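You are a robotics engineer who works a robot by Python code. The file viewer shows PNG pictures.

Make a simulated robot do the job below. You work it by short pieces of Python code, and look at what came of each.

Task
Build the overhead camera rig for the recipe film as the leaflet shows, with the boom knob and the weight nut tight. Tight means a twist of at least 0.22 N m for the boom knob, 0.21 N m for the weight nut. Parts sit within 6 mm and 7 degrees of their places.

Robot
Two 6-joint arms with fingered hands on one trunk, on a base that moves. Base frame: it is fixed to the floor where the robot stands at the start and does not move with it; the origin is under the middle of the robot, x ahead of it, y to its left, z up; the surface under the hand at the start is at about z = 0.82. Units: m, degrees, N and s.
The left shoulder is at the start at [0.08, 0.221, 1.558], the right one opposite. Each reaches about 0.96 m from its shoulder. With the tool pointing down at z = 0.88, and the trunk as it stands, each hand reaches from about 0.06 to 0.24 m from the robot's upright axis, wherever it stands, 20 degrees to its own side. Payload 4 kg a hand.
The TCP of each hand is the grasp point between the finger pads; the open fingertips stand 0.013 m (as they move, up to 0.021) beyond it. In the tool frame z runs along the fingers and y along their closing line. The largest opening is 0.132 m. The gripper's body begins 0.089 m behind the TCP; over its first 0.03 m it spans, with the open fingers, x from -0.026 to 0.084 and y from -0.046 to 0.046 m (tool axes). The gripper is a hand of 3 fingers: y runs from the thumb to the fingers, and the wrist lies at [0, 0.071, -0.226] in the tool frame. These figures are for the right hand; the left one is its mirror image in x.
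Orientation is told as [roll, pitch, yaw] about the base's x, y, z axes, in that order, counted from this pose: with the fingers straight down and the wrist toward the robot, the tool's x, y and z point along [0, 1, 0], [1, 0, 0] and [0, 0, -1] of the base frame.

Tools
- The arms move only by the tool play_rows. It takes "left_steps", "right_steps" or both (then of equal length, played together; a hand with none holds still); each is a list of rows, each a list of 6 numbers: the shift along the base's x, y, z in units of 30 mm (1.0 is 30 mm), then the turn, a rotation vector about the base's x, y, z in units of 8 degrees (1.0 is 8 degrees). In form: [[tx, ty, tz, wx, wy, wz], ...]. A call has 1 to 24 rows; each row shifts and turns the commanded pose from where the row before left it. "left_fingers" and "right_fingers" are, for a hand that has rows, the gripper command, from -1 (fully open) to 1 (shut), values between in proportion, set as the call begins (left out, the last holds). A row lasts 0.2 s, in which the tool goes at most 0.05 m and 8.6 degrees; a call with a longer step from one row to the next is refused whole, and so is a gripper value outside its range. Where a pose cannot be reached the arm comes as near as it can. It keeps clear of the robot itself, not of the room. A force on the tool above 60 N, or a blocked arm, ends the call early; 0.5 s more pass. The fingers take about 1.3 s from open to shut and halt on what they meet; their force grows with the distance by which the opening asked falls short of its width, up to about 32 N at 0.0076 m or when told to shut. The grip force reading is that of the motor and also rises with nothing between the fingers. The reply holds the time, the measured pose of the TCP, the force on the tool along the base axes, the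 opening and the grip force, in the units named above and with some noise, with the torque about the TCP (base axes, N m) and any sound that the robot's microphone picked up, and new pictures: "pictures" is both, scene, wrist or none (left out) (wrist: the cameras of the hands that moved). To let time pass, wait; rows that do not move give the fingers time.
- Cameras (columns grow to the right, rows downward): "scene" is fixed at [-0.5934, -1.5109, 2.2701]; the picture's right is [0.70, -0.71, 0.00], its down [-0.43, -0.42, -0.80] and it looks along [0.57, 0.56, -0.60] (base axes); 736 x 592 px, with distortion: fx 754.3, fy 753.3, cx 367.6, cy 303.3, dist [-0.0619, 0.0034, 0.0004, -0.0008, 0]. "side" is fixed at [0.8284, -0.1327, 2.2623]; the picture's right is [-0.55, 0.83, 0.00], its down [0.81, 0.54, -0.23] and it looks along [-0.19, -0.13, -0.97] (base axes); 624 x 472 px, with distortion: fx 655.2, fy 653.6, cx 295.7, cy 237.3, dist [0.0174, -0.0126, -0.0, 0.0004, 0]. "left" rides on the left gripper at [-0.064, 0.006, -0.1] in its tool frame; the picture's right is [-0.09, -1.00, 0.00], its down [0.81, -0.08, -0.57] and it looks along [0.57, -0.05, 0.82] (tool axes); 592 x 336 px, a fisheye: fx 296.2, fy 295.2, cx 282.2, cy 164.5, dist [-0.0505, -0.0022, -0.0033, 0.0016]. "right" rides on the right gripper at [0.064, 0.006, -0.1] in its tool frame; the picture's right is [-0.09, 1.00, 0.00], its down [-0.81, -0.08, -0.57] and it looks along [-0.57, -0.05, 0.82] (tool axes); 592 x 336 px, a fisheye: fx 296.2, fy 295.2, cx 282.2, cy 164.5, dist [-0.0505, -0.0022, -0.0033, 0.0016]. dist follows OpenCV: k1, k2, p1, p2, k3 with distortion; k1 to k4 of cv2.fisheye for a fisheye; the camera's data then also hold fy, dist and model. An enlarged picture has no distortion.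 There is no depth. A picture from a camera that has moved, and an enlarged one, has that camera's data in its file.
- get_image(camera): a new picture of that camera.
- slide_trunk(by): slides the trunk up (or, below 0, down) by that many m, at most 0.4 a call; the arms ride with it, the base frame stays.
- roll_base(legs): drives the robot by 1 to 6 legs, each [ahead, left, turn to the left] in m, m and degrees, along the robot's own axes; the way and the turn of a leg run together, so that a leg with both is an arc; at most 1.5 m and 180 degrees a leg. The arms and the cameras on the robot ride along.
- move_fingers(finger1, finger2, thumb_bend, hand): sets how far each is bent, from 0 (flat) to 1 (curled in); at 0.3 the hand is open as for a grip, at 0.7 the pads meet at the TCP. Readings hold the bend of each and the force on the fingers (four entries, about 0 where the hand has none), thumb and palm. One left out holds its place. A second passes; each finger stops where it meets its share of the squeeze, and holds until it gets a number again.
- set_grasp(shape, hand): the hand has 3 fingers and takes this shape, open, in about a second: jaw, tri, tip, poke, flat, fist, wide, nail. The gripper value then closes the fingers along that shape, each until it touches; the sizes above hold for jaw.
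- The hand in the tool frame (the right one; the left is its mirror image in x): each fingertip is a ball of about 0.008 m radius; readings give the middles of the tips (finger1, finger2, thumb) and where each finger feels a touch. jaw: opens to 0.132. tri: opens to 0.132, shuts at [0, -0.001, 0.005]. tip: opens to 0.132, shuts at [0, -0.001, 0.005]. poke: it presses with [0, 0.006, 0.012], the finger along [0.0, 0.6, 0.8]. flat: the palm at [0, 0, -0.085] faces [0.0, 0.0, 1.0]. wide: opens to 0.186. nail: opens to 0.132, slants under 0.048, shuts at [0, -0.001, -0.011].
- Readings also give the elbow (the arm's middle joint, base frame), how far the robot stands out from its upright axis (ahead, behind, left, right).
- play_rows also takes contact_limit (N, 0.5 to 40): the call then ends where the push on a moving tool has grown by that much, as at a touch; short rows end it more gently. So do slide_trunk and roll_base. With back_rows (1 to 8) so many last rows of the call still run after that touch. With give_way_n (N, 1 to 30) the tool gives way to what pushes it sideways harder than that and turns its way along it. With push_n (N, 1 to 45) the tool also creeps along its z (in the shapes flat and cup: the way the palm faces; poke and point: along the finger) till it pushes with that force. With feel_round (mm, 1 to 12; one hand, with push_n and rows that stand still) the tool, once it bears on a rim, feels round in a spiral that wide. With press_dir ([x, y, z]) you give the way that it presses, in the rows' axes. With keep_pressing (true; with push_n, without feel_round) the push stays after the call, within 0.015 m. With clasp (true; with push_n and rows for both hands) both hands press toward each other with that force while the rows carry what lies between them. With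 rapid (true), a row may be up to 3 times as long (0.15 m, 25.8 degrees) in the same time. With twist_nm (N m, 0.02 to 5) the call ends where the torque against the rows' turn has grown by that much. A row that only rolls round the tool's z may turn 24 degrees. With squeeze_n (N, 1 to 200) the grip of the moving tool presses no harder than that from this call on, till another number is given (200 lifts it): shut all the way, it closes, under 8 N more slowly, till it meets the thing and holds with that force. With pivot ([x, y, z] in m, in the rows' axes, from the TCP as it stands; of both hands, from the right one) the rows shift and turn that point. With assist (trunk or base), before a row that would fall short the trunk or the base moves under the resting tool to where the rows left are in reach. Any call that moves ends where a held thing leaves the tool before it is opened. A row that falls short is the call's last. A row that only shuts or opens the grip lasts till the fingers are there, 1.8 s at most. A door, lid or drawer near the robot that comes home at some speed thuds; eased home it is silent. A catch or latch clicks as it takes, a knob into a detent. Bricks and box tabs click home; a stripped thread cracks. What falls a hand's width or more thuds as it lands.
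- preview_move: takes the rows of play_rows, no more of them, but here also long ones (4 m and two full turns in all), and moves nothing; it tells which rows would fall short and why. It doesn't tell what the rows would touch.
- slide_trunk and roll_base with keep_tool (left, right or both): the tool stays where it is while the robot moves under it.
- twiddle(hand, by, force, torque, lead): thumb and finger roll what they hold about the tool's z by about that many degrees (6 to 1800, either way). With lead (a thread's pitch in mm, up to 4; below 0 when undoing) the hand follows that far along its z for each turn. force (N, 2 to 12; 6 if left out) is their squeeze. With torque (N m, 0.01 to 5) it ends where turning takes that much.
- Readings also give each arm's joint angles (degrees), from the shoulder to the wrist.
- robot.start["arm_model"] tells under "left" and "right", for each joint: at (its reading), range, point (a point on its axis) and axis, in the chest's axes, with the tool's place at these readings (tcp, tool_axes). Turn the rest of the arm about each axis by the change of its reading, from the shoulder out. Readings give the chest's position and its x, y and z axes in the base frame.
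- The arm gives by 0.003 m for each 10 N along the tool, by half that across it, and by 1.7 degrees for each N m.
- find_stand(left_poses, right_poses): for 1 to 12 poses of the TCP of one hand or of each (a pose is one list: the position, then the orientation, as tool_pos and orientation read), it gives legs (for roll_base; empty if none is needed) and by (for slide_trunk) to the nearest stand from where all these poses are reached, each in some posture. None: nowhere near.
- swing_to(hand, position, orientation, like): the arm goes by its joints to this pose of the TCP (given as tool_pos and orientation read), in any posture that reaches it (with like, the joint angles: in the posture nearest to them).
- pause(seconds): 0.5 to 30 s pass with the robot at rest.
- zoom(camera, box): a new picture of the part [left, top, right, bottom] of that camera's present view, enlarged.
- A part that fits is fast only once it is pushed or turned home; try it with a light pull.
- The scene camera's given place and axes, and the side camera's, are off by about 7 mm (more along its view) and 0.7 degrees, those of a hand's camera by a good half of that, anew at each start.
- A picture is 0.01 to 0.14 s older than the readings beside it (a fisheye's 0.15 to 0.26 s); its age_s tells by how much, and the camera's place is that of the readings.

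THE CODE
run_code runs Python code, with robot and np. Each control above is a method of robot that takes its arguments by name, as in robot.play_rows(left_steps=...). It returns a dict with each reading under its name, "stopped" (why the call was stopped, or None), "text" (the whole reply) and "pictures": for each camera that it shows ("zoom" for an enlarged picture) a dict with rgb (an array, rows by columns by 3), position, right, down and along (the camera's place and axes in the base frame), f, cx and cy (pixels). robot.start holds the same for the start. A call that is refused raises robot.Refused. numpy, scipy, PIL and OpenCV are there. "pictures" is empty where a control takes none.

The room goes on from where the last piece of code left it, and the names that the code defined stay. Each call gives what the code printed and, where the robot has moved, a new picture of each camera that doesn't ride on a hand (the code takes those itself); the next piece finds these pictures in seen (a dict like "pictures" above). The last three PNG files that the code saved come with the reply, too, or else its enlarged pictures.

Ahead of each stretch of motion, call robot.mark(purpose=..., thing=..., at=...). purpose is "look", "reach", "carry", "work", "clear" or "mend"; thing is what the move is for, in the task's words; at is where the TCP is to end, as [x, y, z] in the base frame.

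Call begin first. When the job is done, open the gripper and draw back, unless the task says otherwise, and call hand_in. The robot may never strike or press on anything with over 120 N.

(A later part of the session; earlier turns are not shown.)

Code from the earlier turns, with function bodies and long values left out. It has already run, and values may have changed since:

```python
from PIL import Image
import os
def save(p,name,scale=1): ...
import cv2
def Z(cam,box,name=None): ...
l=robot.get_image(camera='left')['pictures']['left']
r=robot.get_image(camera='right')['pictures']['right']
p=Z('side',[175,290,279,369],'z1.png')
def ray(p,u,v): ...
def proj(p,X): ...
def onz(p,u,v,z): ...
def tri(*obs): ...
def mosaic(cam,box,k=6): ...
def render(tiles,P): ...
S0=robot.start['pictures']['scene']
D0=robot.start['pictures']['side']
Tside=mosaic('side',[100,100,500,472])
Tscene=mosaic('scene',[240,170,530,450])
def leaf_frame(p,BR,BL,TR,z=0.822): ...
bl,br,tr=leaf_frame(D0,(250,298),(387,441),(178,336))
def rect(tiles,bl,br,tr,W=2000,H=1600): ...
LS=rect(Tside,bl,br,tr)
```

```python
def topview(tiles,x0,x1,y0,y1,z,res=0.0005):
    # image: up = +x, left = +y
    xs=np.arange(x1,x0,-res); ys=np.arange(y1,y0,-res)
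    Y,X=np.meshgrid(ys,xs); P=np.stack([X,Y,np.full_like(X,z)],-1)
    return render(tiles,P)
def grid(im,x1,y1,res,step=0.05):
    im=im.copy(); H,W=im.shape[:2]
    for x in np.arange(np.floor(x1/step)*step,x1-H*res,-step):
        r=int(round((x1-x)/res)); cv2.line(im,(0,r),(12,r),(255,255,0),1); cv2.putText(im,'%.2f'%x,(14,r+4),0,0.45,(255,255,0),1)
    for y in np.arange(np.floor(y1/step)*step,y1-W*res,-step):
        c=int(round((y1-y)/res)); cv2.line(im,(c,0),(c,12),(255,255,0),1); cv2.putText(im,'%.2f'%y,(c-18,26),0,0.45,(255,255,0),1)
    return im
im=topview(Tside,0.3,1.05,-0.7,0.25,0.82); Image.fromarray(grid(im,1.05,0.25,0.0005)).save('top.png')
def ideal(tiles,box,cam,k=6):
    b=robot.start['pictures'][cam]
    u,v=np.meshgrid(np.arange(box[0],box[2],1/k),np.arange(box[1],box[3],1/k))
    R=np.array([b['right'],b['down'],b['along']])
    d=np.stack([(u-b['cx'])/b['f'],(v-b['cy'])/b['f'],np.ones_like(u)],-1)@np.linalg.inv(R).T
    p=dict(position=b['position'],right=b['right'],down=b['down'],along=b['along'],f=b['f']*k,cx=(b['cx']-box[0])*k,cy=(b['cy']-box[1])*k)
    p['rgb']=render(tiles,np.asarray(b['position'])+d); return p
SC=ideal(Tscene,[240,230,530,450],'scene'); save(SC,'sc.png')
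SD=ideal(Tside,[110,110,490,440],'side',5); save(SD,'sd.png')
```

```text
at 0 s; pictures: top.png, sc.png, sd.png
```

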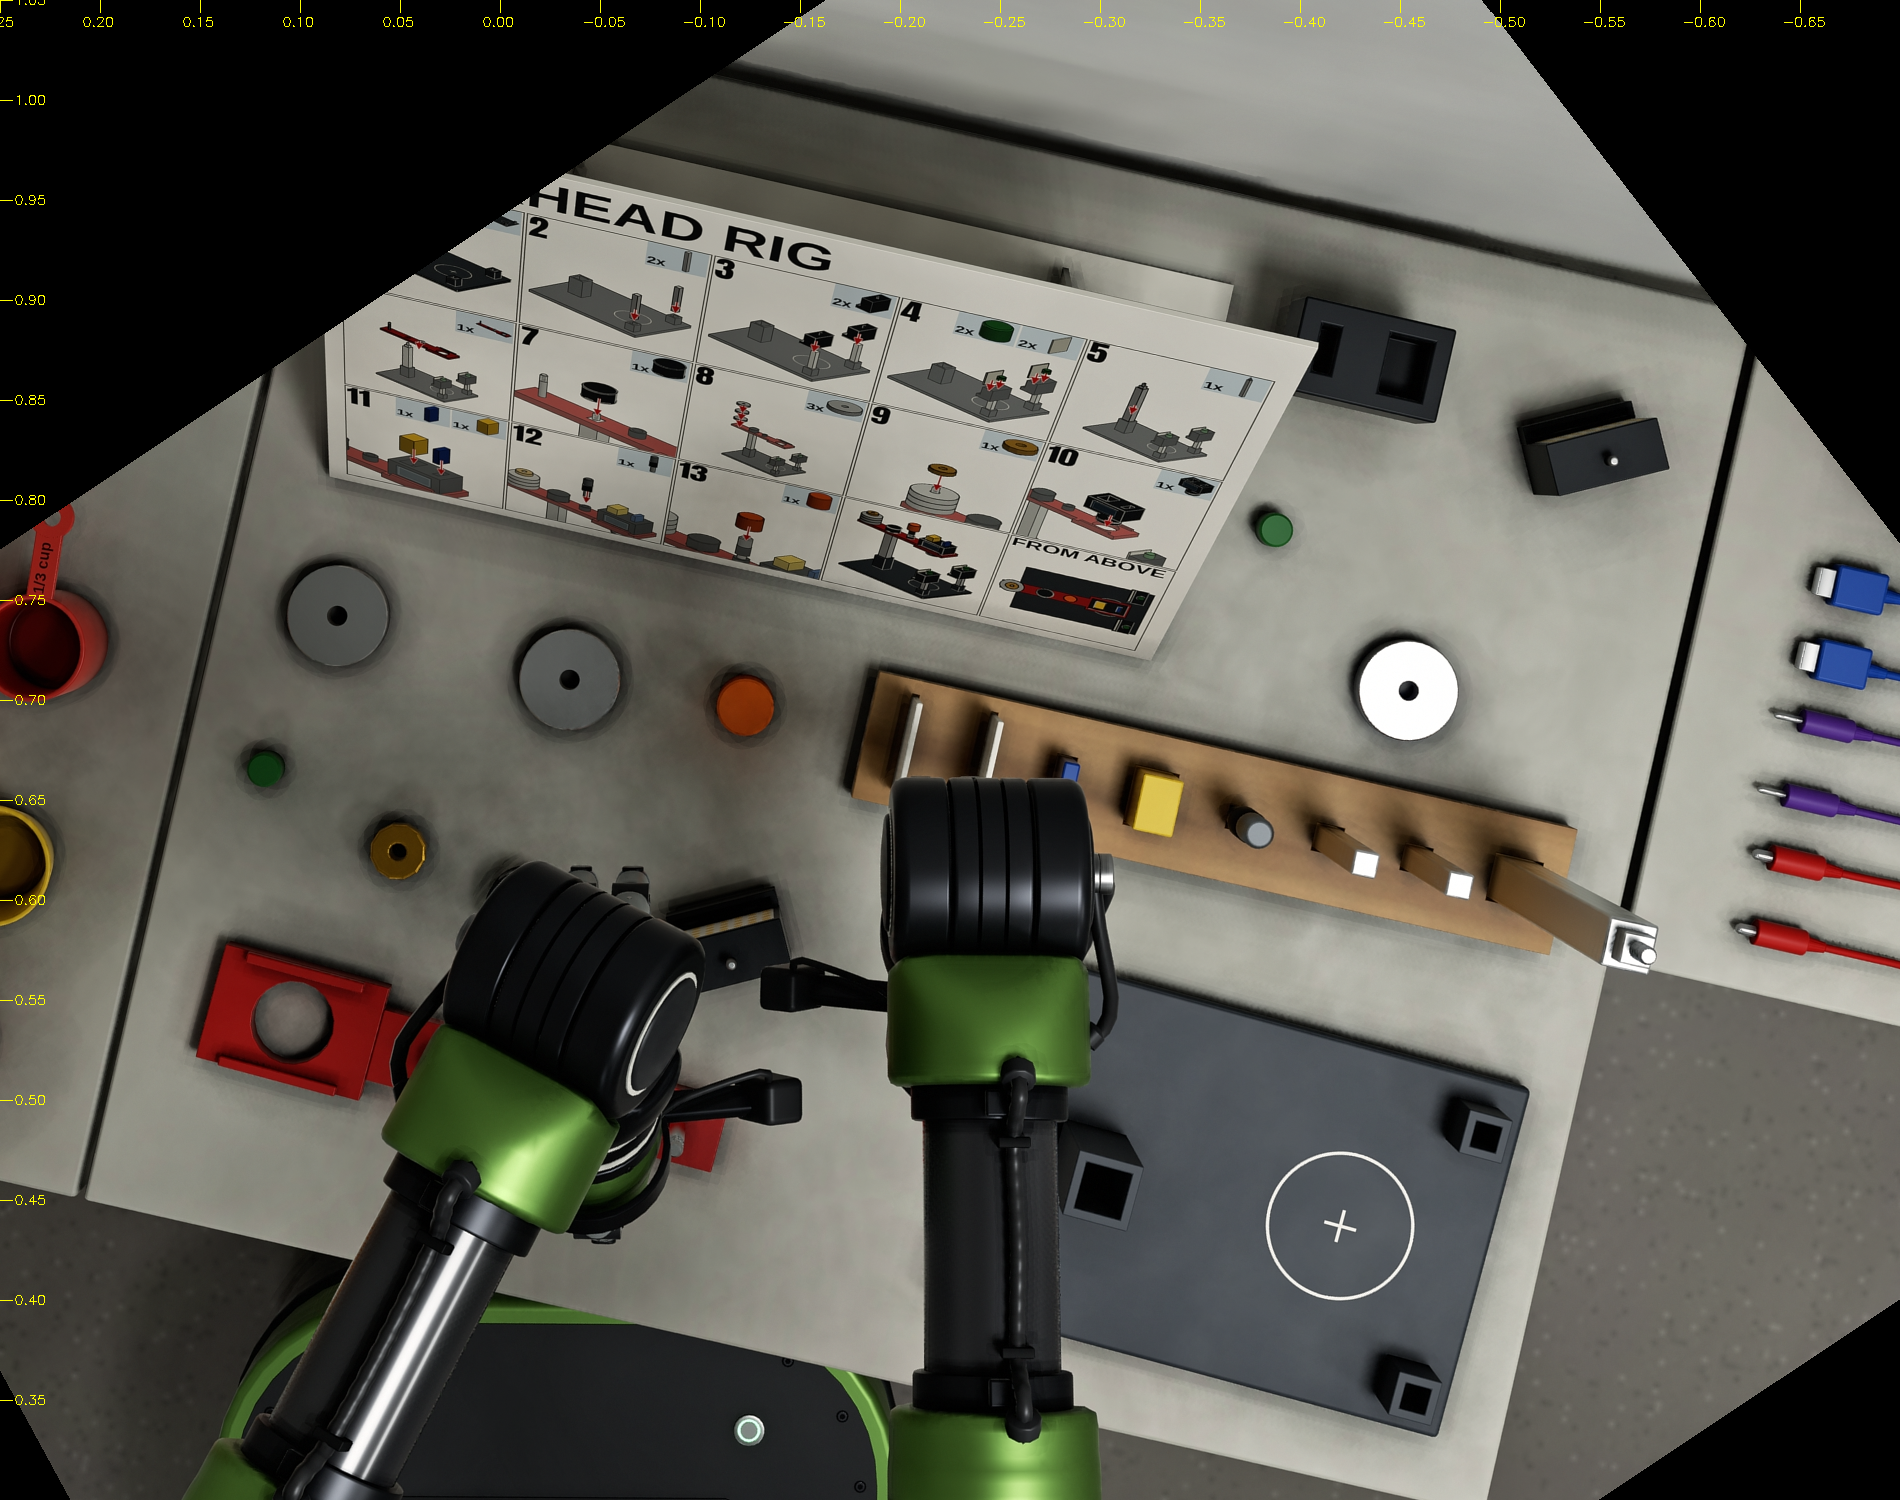

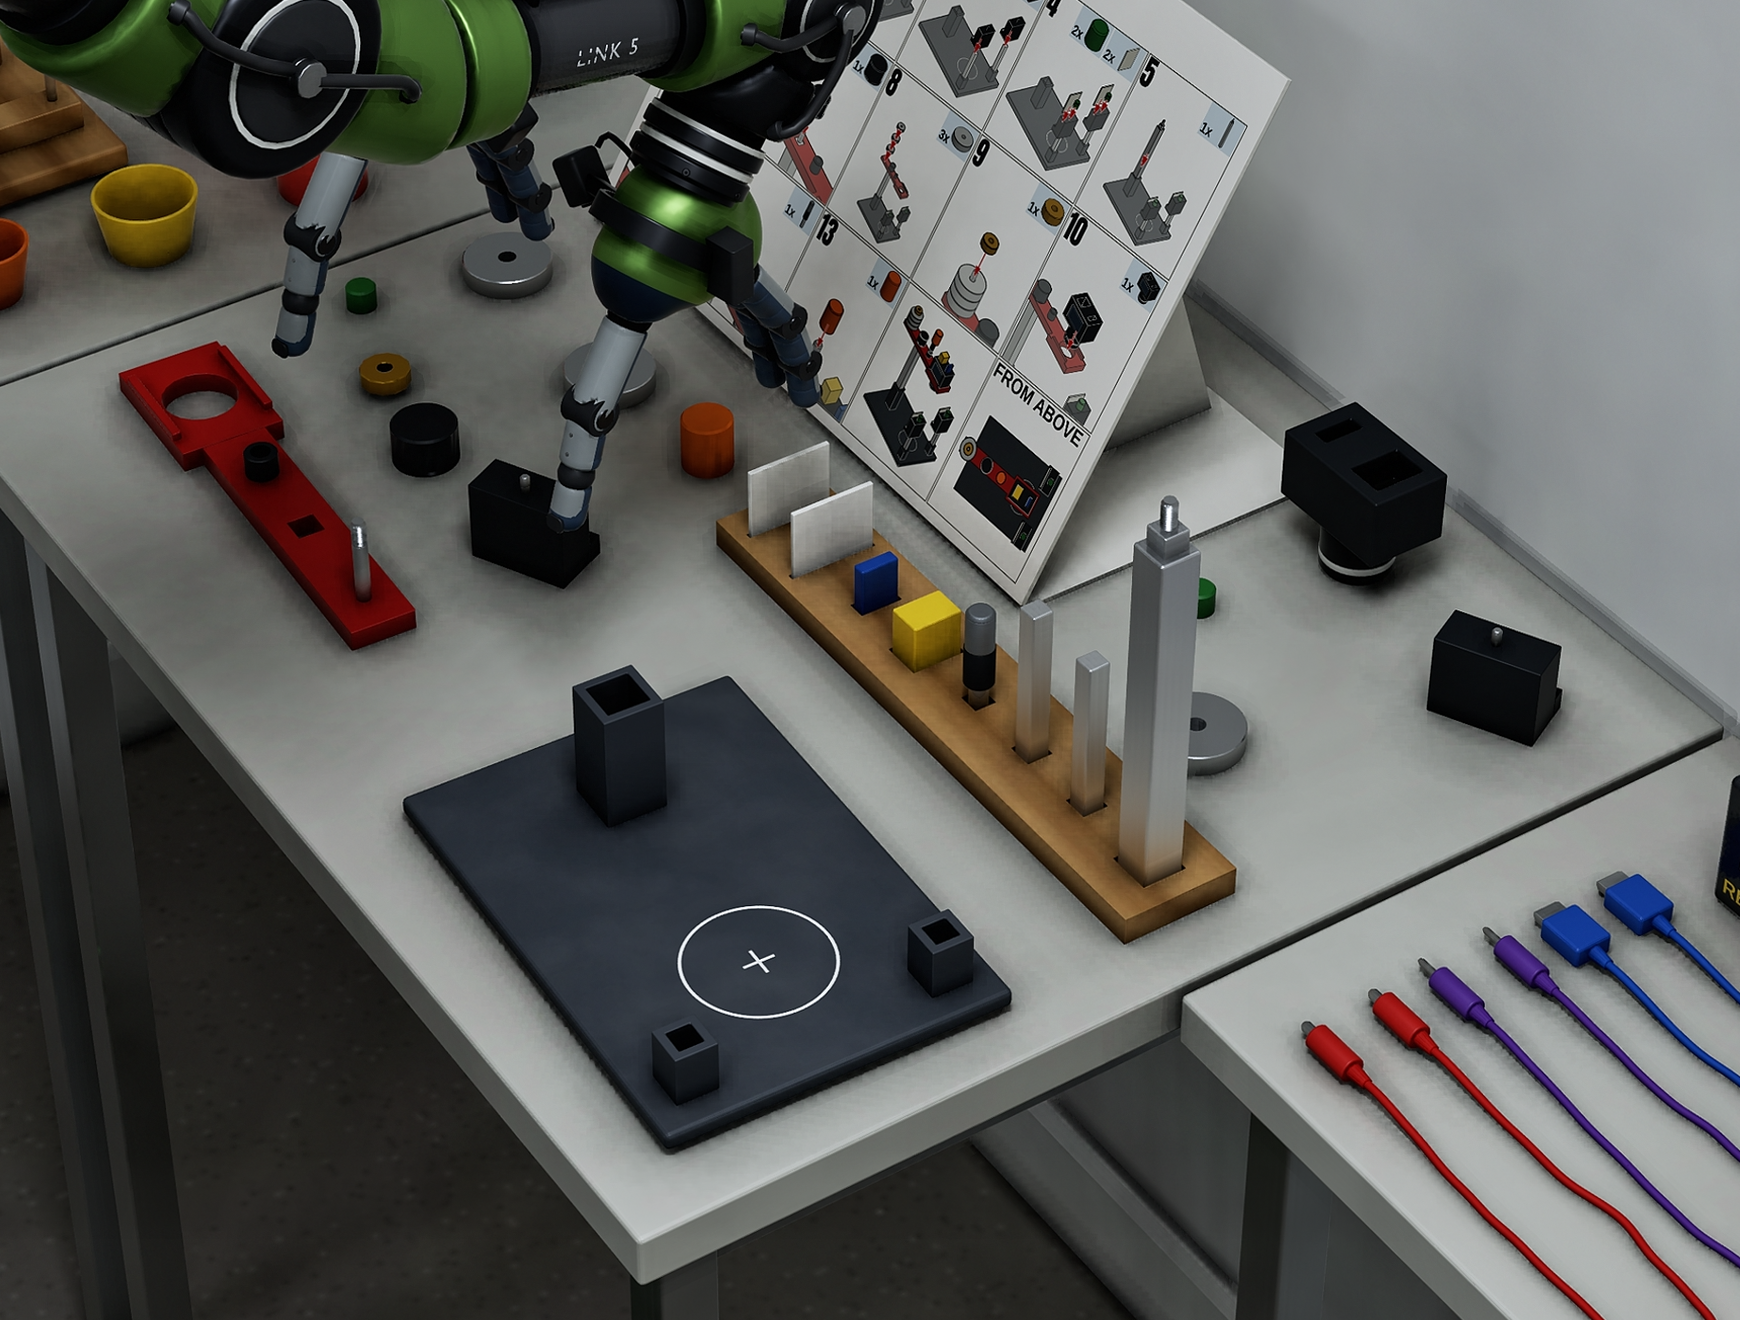

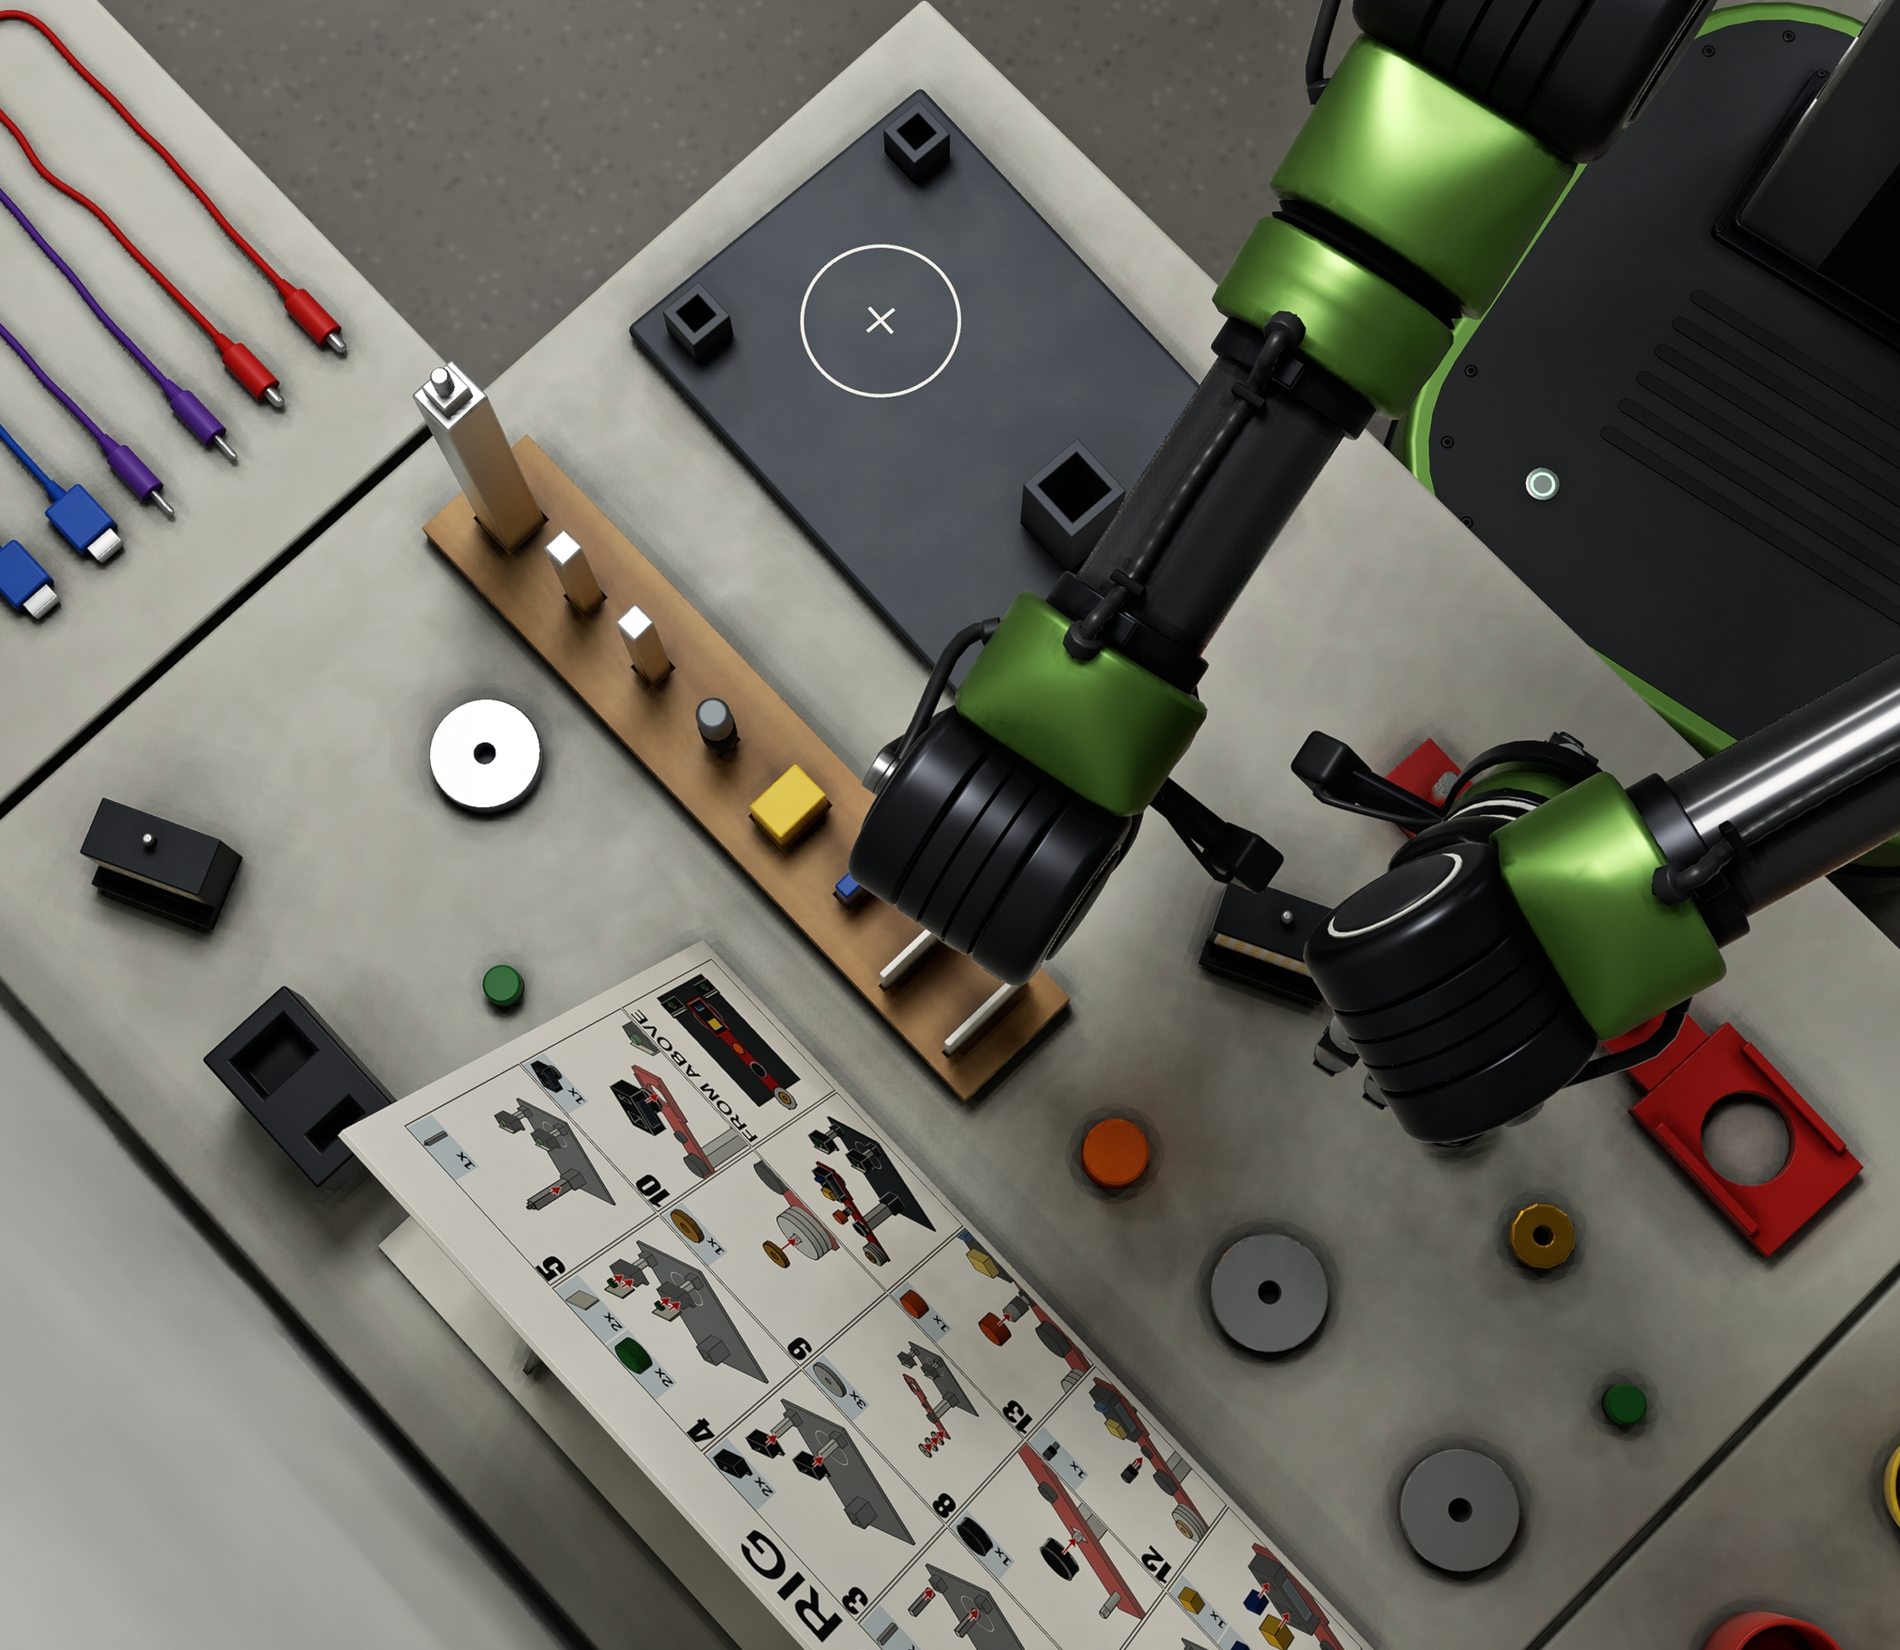

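```python
def info(p): return {k:(np.round(v,4).tolist() if isinstance(v,np.ndarray) else v) for k,v in p.items() if k!='rgb'}
p=Z('right',[60,60,300,310],'z1.png'); print(info(p),p['rgb'].shape); 
p=Z('right',[280,0,450,300],'z2.png'); print(info(p),p['rgb'].shape); print(info(r))
p=Z('left',[250,80,349,136],'z3.png'); print(info(p),p['rgb'].shape)
```

```text
{'position': [0.6062, -0.1563, 1.0421], 'right': [0.9956, -0.094, -0.0006], 'down': [-0.0766, -0.8141, 0.5757], 'along': [-0.0546, -0.5731, -0.8176], 'f': 471.3, 'cx': 551.4, 'cy': 235.4, 'age_s': 0.244} (592, 592, 3)
{'position': [0.6062, -0.1563, 1.0421], 'right': [0.9956, -0.094, -0.0006], 'down': [-0.0766, -0.8141, 0.5757], 'along': [-0.0546, -0.5731, -0.8176], 'f': 439.7, 'cx': 128.3, 'cy': 333.1, 'age_s': 0.244} (592, 592, 3)
{'position': [0.6062, -0.1563, 1.0421], 'right': [0.9956, -0.094, -0.0006], 'down': [-0.0766, -0.8141, 0.5757], 'along': [-0.0546, -0.5731, -0.8176], 'f': 296.2, 'cx': 282.2, 'cy': 164.5, 'fy': 295.2, 'dist': [-0.0505, -0.0022, -0.0033, 0.0016], 'model': 'fisheye', 'age_s': 0.244}
{'position': [0.5692, -0.1316, 1.0852], 'right': [-0.9957, -0.0925, 0.0009], 'down': [-0.0751, 0.8143, 0.5754], 'along': [-0.054, 0.5729, -0.8179], 'f': 1688.6, 'cx': 190.4, 'cy': 632.7, 'age_s': 0.187} (592, 592, 3)
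at 0 s; pictures: z1.png, z2.png, z3.png
```

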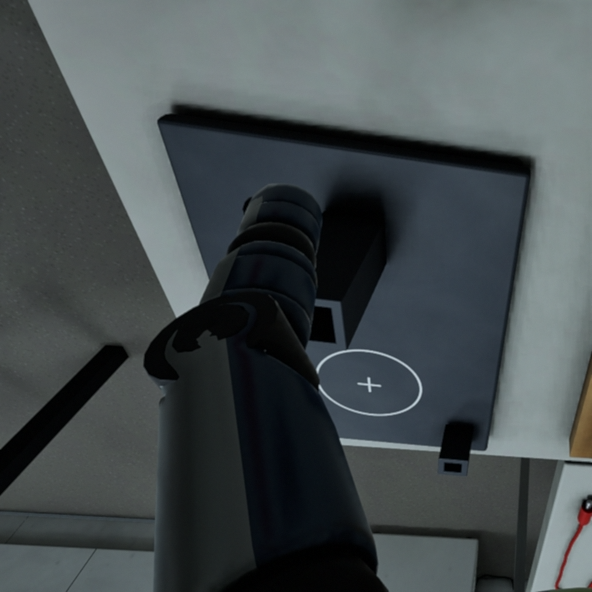

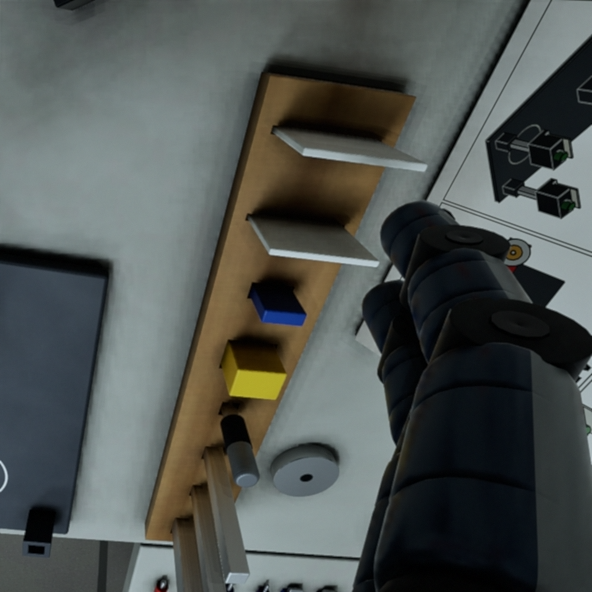

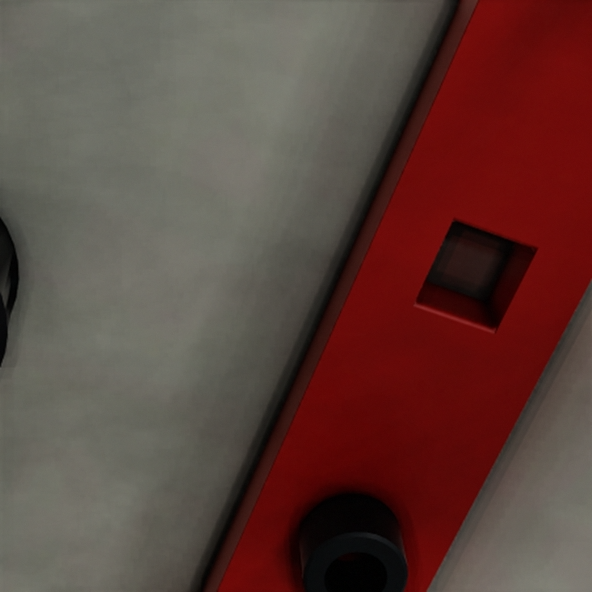

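```python
def hmosaic(cam,box=[40,0,540,336],w=110):
    tiles=[]
    nx=max(1,int(np.ceil((box[2]-box[0]-w)/(w*0.7)))+1); ny=max(1,int(np.ceil((box[3]-box[1]-w)/(w*0.7)))+1)
    for y0 in np.linspace(box[1],max(box[1],box[3]-w),ny):
        for x0 in np.linspace(box[0],max(box[0],box[2]-w),nx):
            tiles.append(robot.zoom(camera=cam,box=[int(x0),int(y0),int(x0+w),int(y0+w)])['pictures']['zoom'])
    return tiles
def virt(tiles,target=None,f=900,W=1600,H=1200,gain=1.0,up=None):
    """virtual pinhole at the tiles' centre; looks at target (world) or along the axis"""
    b=tiles[0]; o=np.asarray(b['position'])
    a=np.asarray(b['along'],float) if target is None else np.asarray(target,float)-o
    a=a/np.linalg.norm(a); dn=np.asarray(b['down'],float) if up is None else -np.asarray(up,float)
    rt=np.cross(dn,a); rt/=np.linalg.norm(rt); dn=np.cross(a,rt)
    u,v=np.meshgrid(np.arange(W),np.arange(H))
    d=((u-W/2)/f)[...,None]*rt+((v-H/2)/f)[...,None]*dn+a
    p=dict(position=o,right=rt,down=dn,along=a,f=f,cx=W/2,cy=H/2)
    im=render(tiles,o+d)
    if gain!=1: im=(255*(im/255.)**(1/gain)).astype(np.uint8)
    p['rgb']=im; return p
TL0=hmosaic('left'); TR0=hmosaic('right'); print(len(TL0))
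L0=virt(TL0,f=1000,W=1900,H=1300,gain=1.3); R0=virt(TR0,f=1000,W=1900,H=1300,gain=1.3)
save(L0,'L0.png'); save(R0,'R0.png')
```

```text
28
at 0 s; pictures: L0.png, R0.png
```

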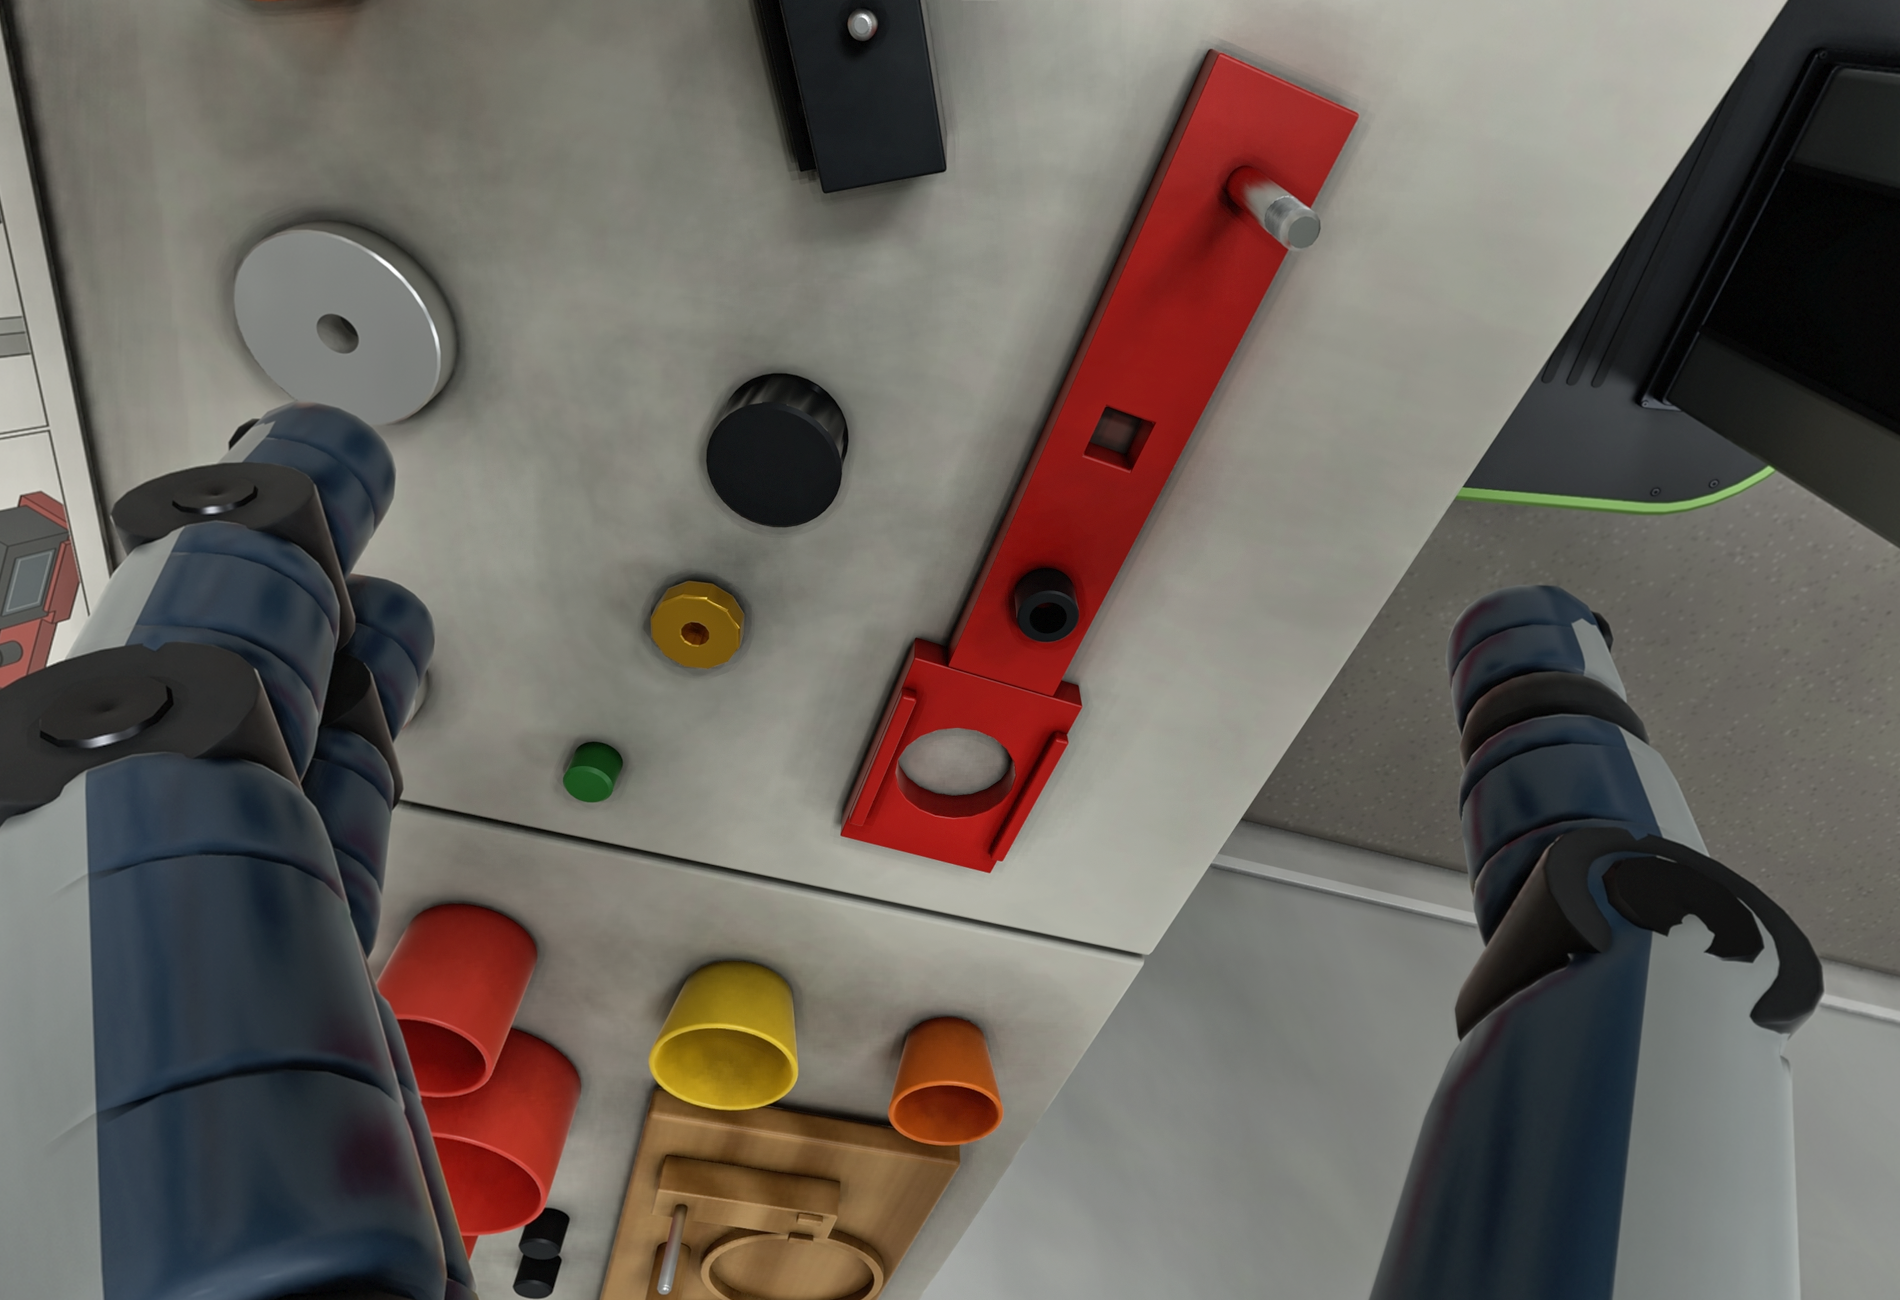

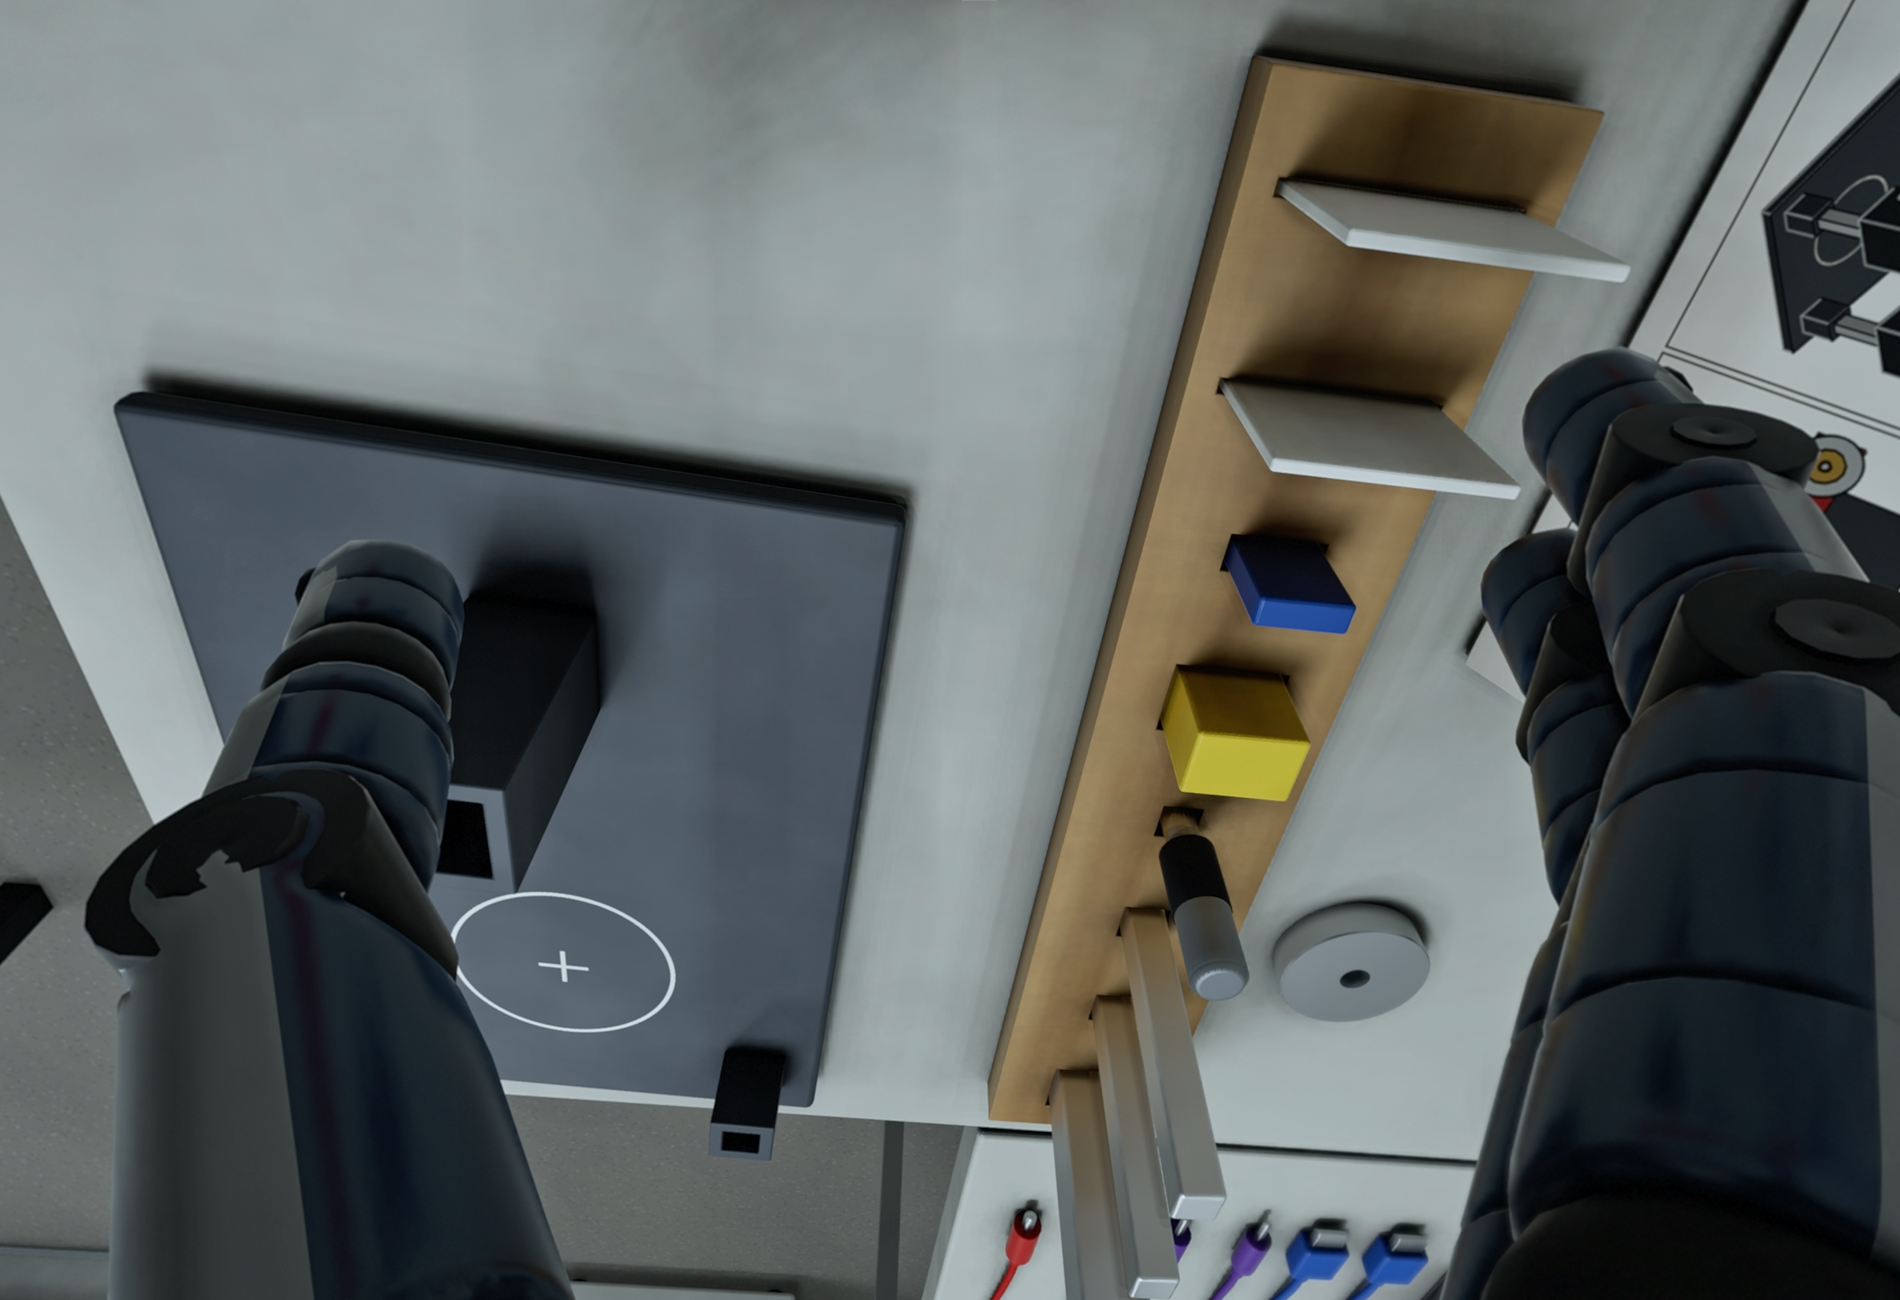

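```python
from scipy.spatial.transform import Rotation as Rot
from scipy.optimize import least_squares
R00=np.array([[0,1,0],[1,0,0],[0,0,-1.]]).T  # columns: tool x,y,z in base
def Rtool(o): return Rot.from_euler('xyz',o,degrees=True).as_matrix()@R00
def ori(R): return Rot.from_matrix(R@R00.T).as_euler('xyz',degrees=True)
CAL={c:np.zeros(6) for c in ['scene','side','left','right']}   # world-frame (fixed) or tool-frame (hand) shift + rotvec
def tag(p,cam,st=None):
    p['cam']=cam
    if cam in('left','right'): p['Rt']=Rtool(st[cam+'_orientation']); p['tcp']=np.array(st[cam+'_tool_pos'])
    return p
def cor(p,cal=None,extra=None):
    d=(cal or CAL)[p['cam']]; t=d[:3]; w=d[3:]
    if 'Rt' in p: t=p['Rt']@t; w=p['Rt']@w
    if extra is not None: t=t+extra[:3]; w=w+extra[3:]
    Rm=Rot.from_rotvec(w).as_matrix()
    q=dict(p); q['position']=np.asarray(p['position'])+t
    for k in('right','down','along'): q[k]=Rm@np.asarray(p[k])
    return q
tag(SC,'scene');tag(SD,'side');tag(L0,'left',robot.start);tag(R0,'right',robot.start)
for t in Tside: tag(t,'side')
for t in Tscene: tag(t,'scene')
for t in TL0: tag(t,'left',robot.start)
for t in TR0: tag(t,'right',robot.start)
PIC=dict(SC=SC,SD=SD,L0=L0,R0=R0)
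OBS=[]
def ob(name,s=1.5,**kw):
    for k,v in kw.items(): OBS.append((name,k,v[0],v[1],s))
ob('cross',1,SC=(758,961),SD=(880,320),R0=(563,966))
ob('w3',1,SC=(1197,724),SD=(484,753),R0=(1354,978))
ob('w1',1,SC=(507,256),SD=(1459,1510))
ob('w2',1,SD=(1269,1292),L0=(337,333))
ob('nut',1,SC=(384,367),SD=(1543,1235),L0=(695,633))
ob('g1',SC=(361,287),SD=(1625,1404),L0=(590,784))
ob('pinA',2,SC=(525,478),SD=(1287,915),L0=(862,23))
ob('pinB',SC=(1497,631),SD=(148,839))
ob('stud',SC=(1169,500),SD=(440,377))
ob('post1',SC=(1036,609),SD=(635,622),R0=(1198,1207))
ob('post2',SC=(1092,660),SD=(563,548),R0=(1154,1288))
ob('mic',2,SC=(980,611),SD=(713,714),R0=(1220,984))
ob('yel',SC=(927,612),SD=(789,801),R0=(1245,767))
ob('orange',SC=(707,417),SD=(1115,1153))
ob('sockF',1,SC=(941,929),SD=(697,313),R0=(741,1142))
ob('sockN',1,SC=(685,1038),SD=(917,135))
ob('sockM',1,SC=(618,693),SD=(1075,487))
ob('bc1',2,SC=(219,343),SD=(1767,1256),L0=(841,834))
ob('bc2',2,SC=(120,374),SD=(1862,1166),L0=(990,872))
ob('bsq',SC=(305,526),L0=(1119,438))
ob('bstud',SC=(358,524),L0=(1300,229))
ob('bmic',SC=(261,452),L0=(1048,618))
ob('knob',SC=(424,424),L0=(775,464))
ob('bc3',2,SC=(353,632),L0=(1358,116),SD=(1430,738))
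ob('bc4',2,SC=(415,611),L0=(1218,54))
ob('rk1',2,SC=(1126,921),SD=(528,436),R0=(990,1118))
ob('rk2',2,SC=(716,523),R0=(1270,62),SD=(1070,1000))
ob('rk3',3,SD=(968,1100),R0=(1603,113))
ob('rk4',2,SC=(1236,873),SD=(423,528))
SAMEZ=[['w1','w2','w3'],['rk1','rk2','rk3','rk4'],['bc1','bc2','bc3','bc4','bsq'],['sockF','sockN'],['post1','post2'],['pinA','pinB']]
KNOWN=[]  # (name, axis or None, value, sigma)
LM={}
def BA(verbose=True):
    global LM,EXTRA
    names=sorted({o[0] for o in OBS}); cams=list(CAL); hp=[k for k in PIC if 'Rt' in PIC[k] and any(o[1]==k for o in OBS)]
    X0=[]
    for n in names:
        oo=[(cor(PIC[k]),u,v) for m,k,u,v,s in OBS if m==n]
        X0.append(tri(*oo)[0] if len(oo)>1 else LM.get(n,onz(*oo[0],0.85)))
    x0=np.r_[np.concatenate([CAL[c] for c in cams]),np.zeros(6*len(hp)),np.ravel(X0)]
    idx={n:i for i,n in enumerate(names)}
    byp={k:[o for o in OBS if o[1]==k] for k in PIC if any(o[1]==k for o in OBS)}
    def res(x,det=False):
        cal={c:x[6*i:6*i+6] for i,c in enumerate(cams)}; ex={k:x[24+6*i:30+6*i] for i,k in enumerate(hp)}; X=x[24+6*len(hp):].reshape(-1,3)
        r=[];D=[]
        for k,oo in byp.items():
            uv=proj(cor(PIC[k],cal,ex.get(k)),X[[idx[o[0]] for o in oo]]); e=uv-np.array([[o[2],o[3]] for o in oo])
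            r.append((e/np.array([[o[4]] for o in oo])).ravel()); D+=[(o[0],k,ee) for o,ee in zip(oo,e)]
        if det: return D
        for c in cams:
            s=(0.005,np.radians(0.45)) if c in('scene','side') else (0.0028,np.radians(0.27))
            r.append(cal[c][:3]/s[0]); r.append(cal[c][3:]/s[1])
        for k in hp: r.append(ex[k][:3]/0.0003); r.append(ex[k][3:]/np.radians(0.1))
        for g in SAMEZ:
            z=np.array([X[idx[n],2] for n in g if n in idx]); r.append((z-z.mean())/0.0002)
        for n,a,val,s in KNOWN:
            if n in idx: r.append(np.atleast_1d((X[idx[n]]-val)/s if a is None else (X[idx[n],a]-val)/s))
        return np.concatenate(r)
    s=least_squares(res,x0,loss='soft_l1',f_scale=2.0,x_scale=0.001)
    x=s.x
    for i,c in enumerate(cams): CAL[c]=x[6*i:6*i+6].copy()
    EXTRA={k:x[24+6*i:30+6*i] for i,k in enumerate(hp)}
    X=x[24+6*len(hp):].reshape(-1,3); LM.update({n:X[idx[n]] for n in names})
    if verbose:
        cov=np.linalg.pinv(s.jac.T@s.jac); sd=np.sqrt(np.diag(cov))
        for i,c in enumerate(cams): print(c,np.round(CAL[c][:3]*1000,1),np.round(np.degrees(CAL[c][3:]),2),'sd',np.round(sd[6*i:6*i+3]*1000,1))
        print('cost',round(s.cost,1),'n',len(OBS),[(n,k,np.round(e,1).tolist()) for n,k,e in res(x,True) if np.hypot(*e)>3.5])
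BA()
for n,X in LM.items(): print(n,np.round(X,4))
```

```text
scene [-0.8  5.6  0.2] [0.33 0.69 0.51] sd [4.4 4.8 4. ]
side [3.4 0.3 4.5] [-0.13 -0.23  0.45] sd [4.  4.  3.3]
left [-1.7  0.7  1.4] [-0.02 -0.04  0.16] sd [2.1 2.1 2.1]
right [ 0.  -1.5  0. ] [-0.01 -0.08 -0.21] sd [2.  2.  2.1]
cost 17.6 n 73 []
bc1 [0.5857 0.1306 0.827 ]
bc2 [0.5298 0.1454 0.827 ]
bc3 [ 0.4743 -0.1104  0.827 ]
bc4 [ 0.5089 -0.1195  0.827 ]
bmic [0.5273 0.0223 0.8414]
bsq [ 0.514  -0.0282  0.827 ]
bstud [ 0.497  -0.0943  0.8748]
cross [ 0.4498 -0.4244  0.8288]
g1 [0.6729 0.1129 0.8277]
knob [ 0.6061 -0.0171  0.8375]
mic [ 0.6525 -0.3725  0.8871]
nut [0.6326 0.0461 0.8283]
orange [ 0.7081 -0.1262  0.8445]
pinA [ 0.5847 -0.1207  0.869 ]
pinB [ 0.8321 -0.5465  0.869 ]
post1 [ 0.6428 -0.4167  0.9193]
post2 [ 0.6333 -0.4607  0.9193]
rk1 [ 0.5865 -0.5272  0.8298]
rk2 [ 0.6617 -0.1793  0.8297]
rk3 [ 0.7246 -0.1931  0.8297]
rk4 [ 0.6478 -0.5412  0.8297]
sockF [ 0.5014 -0.4896  0.8564]
sockM [ 0.4831 -0.2985  0.8945]
sockN [ 0.374  -0.4556  0.8562]
stud [ 0.6229 -0.5097  1.0461]
w1 [0.7502 0.0774 0.8269]
w2 [ 0.7192 -0.0387  0.8269]
w3 [ 0.7167 -0.4576  0.8269]
yel [ 0.6622 -0.3285  0.8565]
at 0 s; pictures: none, as the robot has not moved
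```

```python
import glob
def clean():
    for f in glob.glob('*_zoom.png'): os.remove(f)
def gam(im,g): return (255*(im/255.)**(1/g)).astype(np.uint8)
def rectz(tiles,c,half=0.025,yaw=0,N=500,g=1.3,label=''):
    """plane z=c[2]; picture up = direction yaw (from +x), left = 90 deg more; ticks each 5 mm"""
    a=np.radians(yaw); ex=np.array([np.cos(a),np.sin(a),0]); ey=np.array([-np.sin(a),np.cos(a),0])
    s=(N/2-np.arange(N))*(2*half/N)
    P=np.asarray(c)+s[:,None,None]*ex+s[None,:,None]*ey
    im=gam(render([cor(t) for t in tiles],P),g); im=np.ascontiguousarray(im)
    k=N/(2*half)
    for m in np.arange(-np.floor(half/0.005+1e-6),np.floor(half/0.005+1e-6)+1):
        q=int(round(N/2+m*0.005*k)); L=12 if m%2==0 else 6
        cv2.line(im,(q,0),(q,L),(255,255,0),1); cv2.line(im,(0,q),(L,q),(255,255,0),1)
    cv2.drawMarker(im,(N//2,N//2),(0,255,255),cv2.MARKER_CROSS,12,1)
    cv2.putText(im,label,(16,N-10),0,0.6,(0,255,0),2)
    return im
def sheet(ims,name,nc=4):
    h=max(i.shape[0] for i in ims); w=max(i.shape[1] for i in ims); nr=-(-len(ims)//nc)
    out=np.zeros((nr*h,min(nc,len(ims))*w,3),np.uint8)
    for k,i in enumerate(ims): out[k//nc*h:k//nc*h+i.shape[0],k%nc*w:k%nc*w+i.shape[1]]=i
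    Image.fromarray(out).save(name)
d=LM['sockF']-LM['sockN']; PY=np.degrees(np.arctan2(d[1],d[0])); print('plate yaw',PY,np.linalg.norm(d))
d=LM['rk2']-LM['rk1']; RY=np.degrees(np.arctan2(d[1],d[0]))-90; print('rack yaw',RY)
ims=[rectz(Tside,LM[n],yaw=PY,label=n) for n in['sockF','sockN','sockM']]+[rectz(Tside,LM['stud']-[0,0,0.016],yaw=RY,label='mast')]
ims+=[rectz(Tscene,LM[n],yaw=PY,label=n) for n in['sockF','sockN','sockM']]+[rectz(Tscene,LM['stud']-[0,0,0.016],yaw=RY,label='mast')]
ims+=[rectz(Tside,LM[n],yaw=RY,label=n) for n in['post1','post2','yel','mic']]
sheet(ims,'a.png')
```

```text
plate yaw -14.918792914015347 0.1319075176162413
rack yaw -12.201379344236415
at 0 s; pictures: a.png
```

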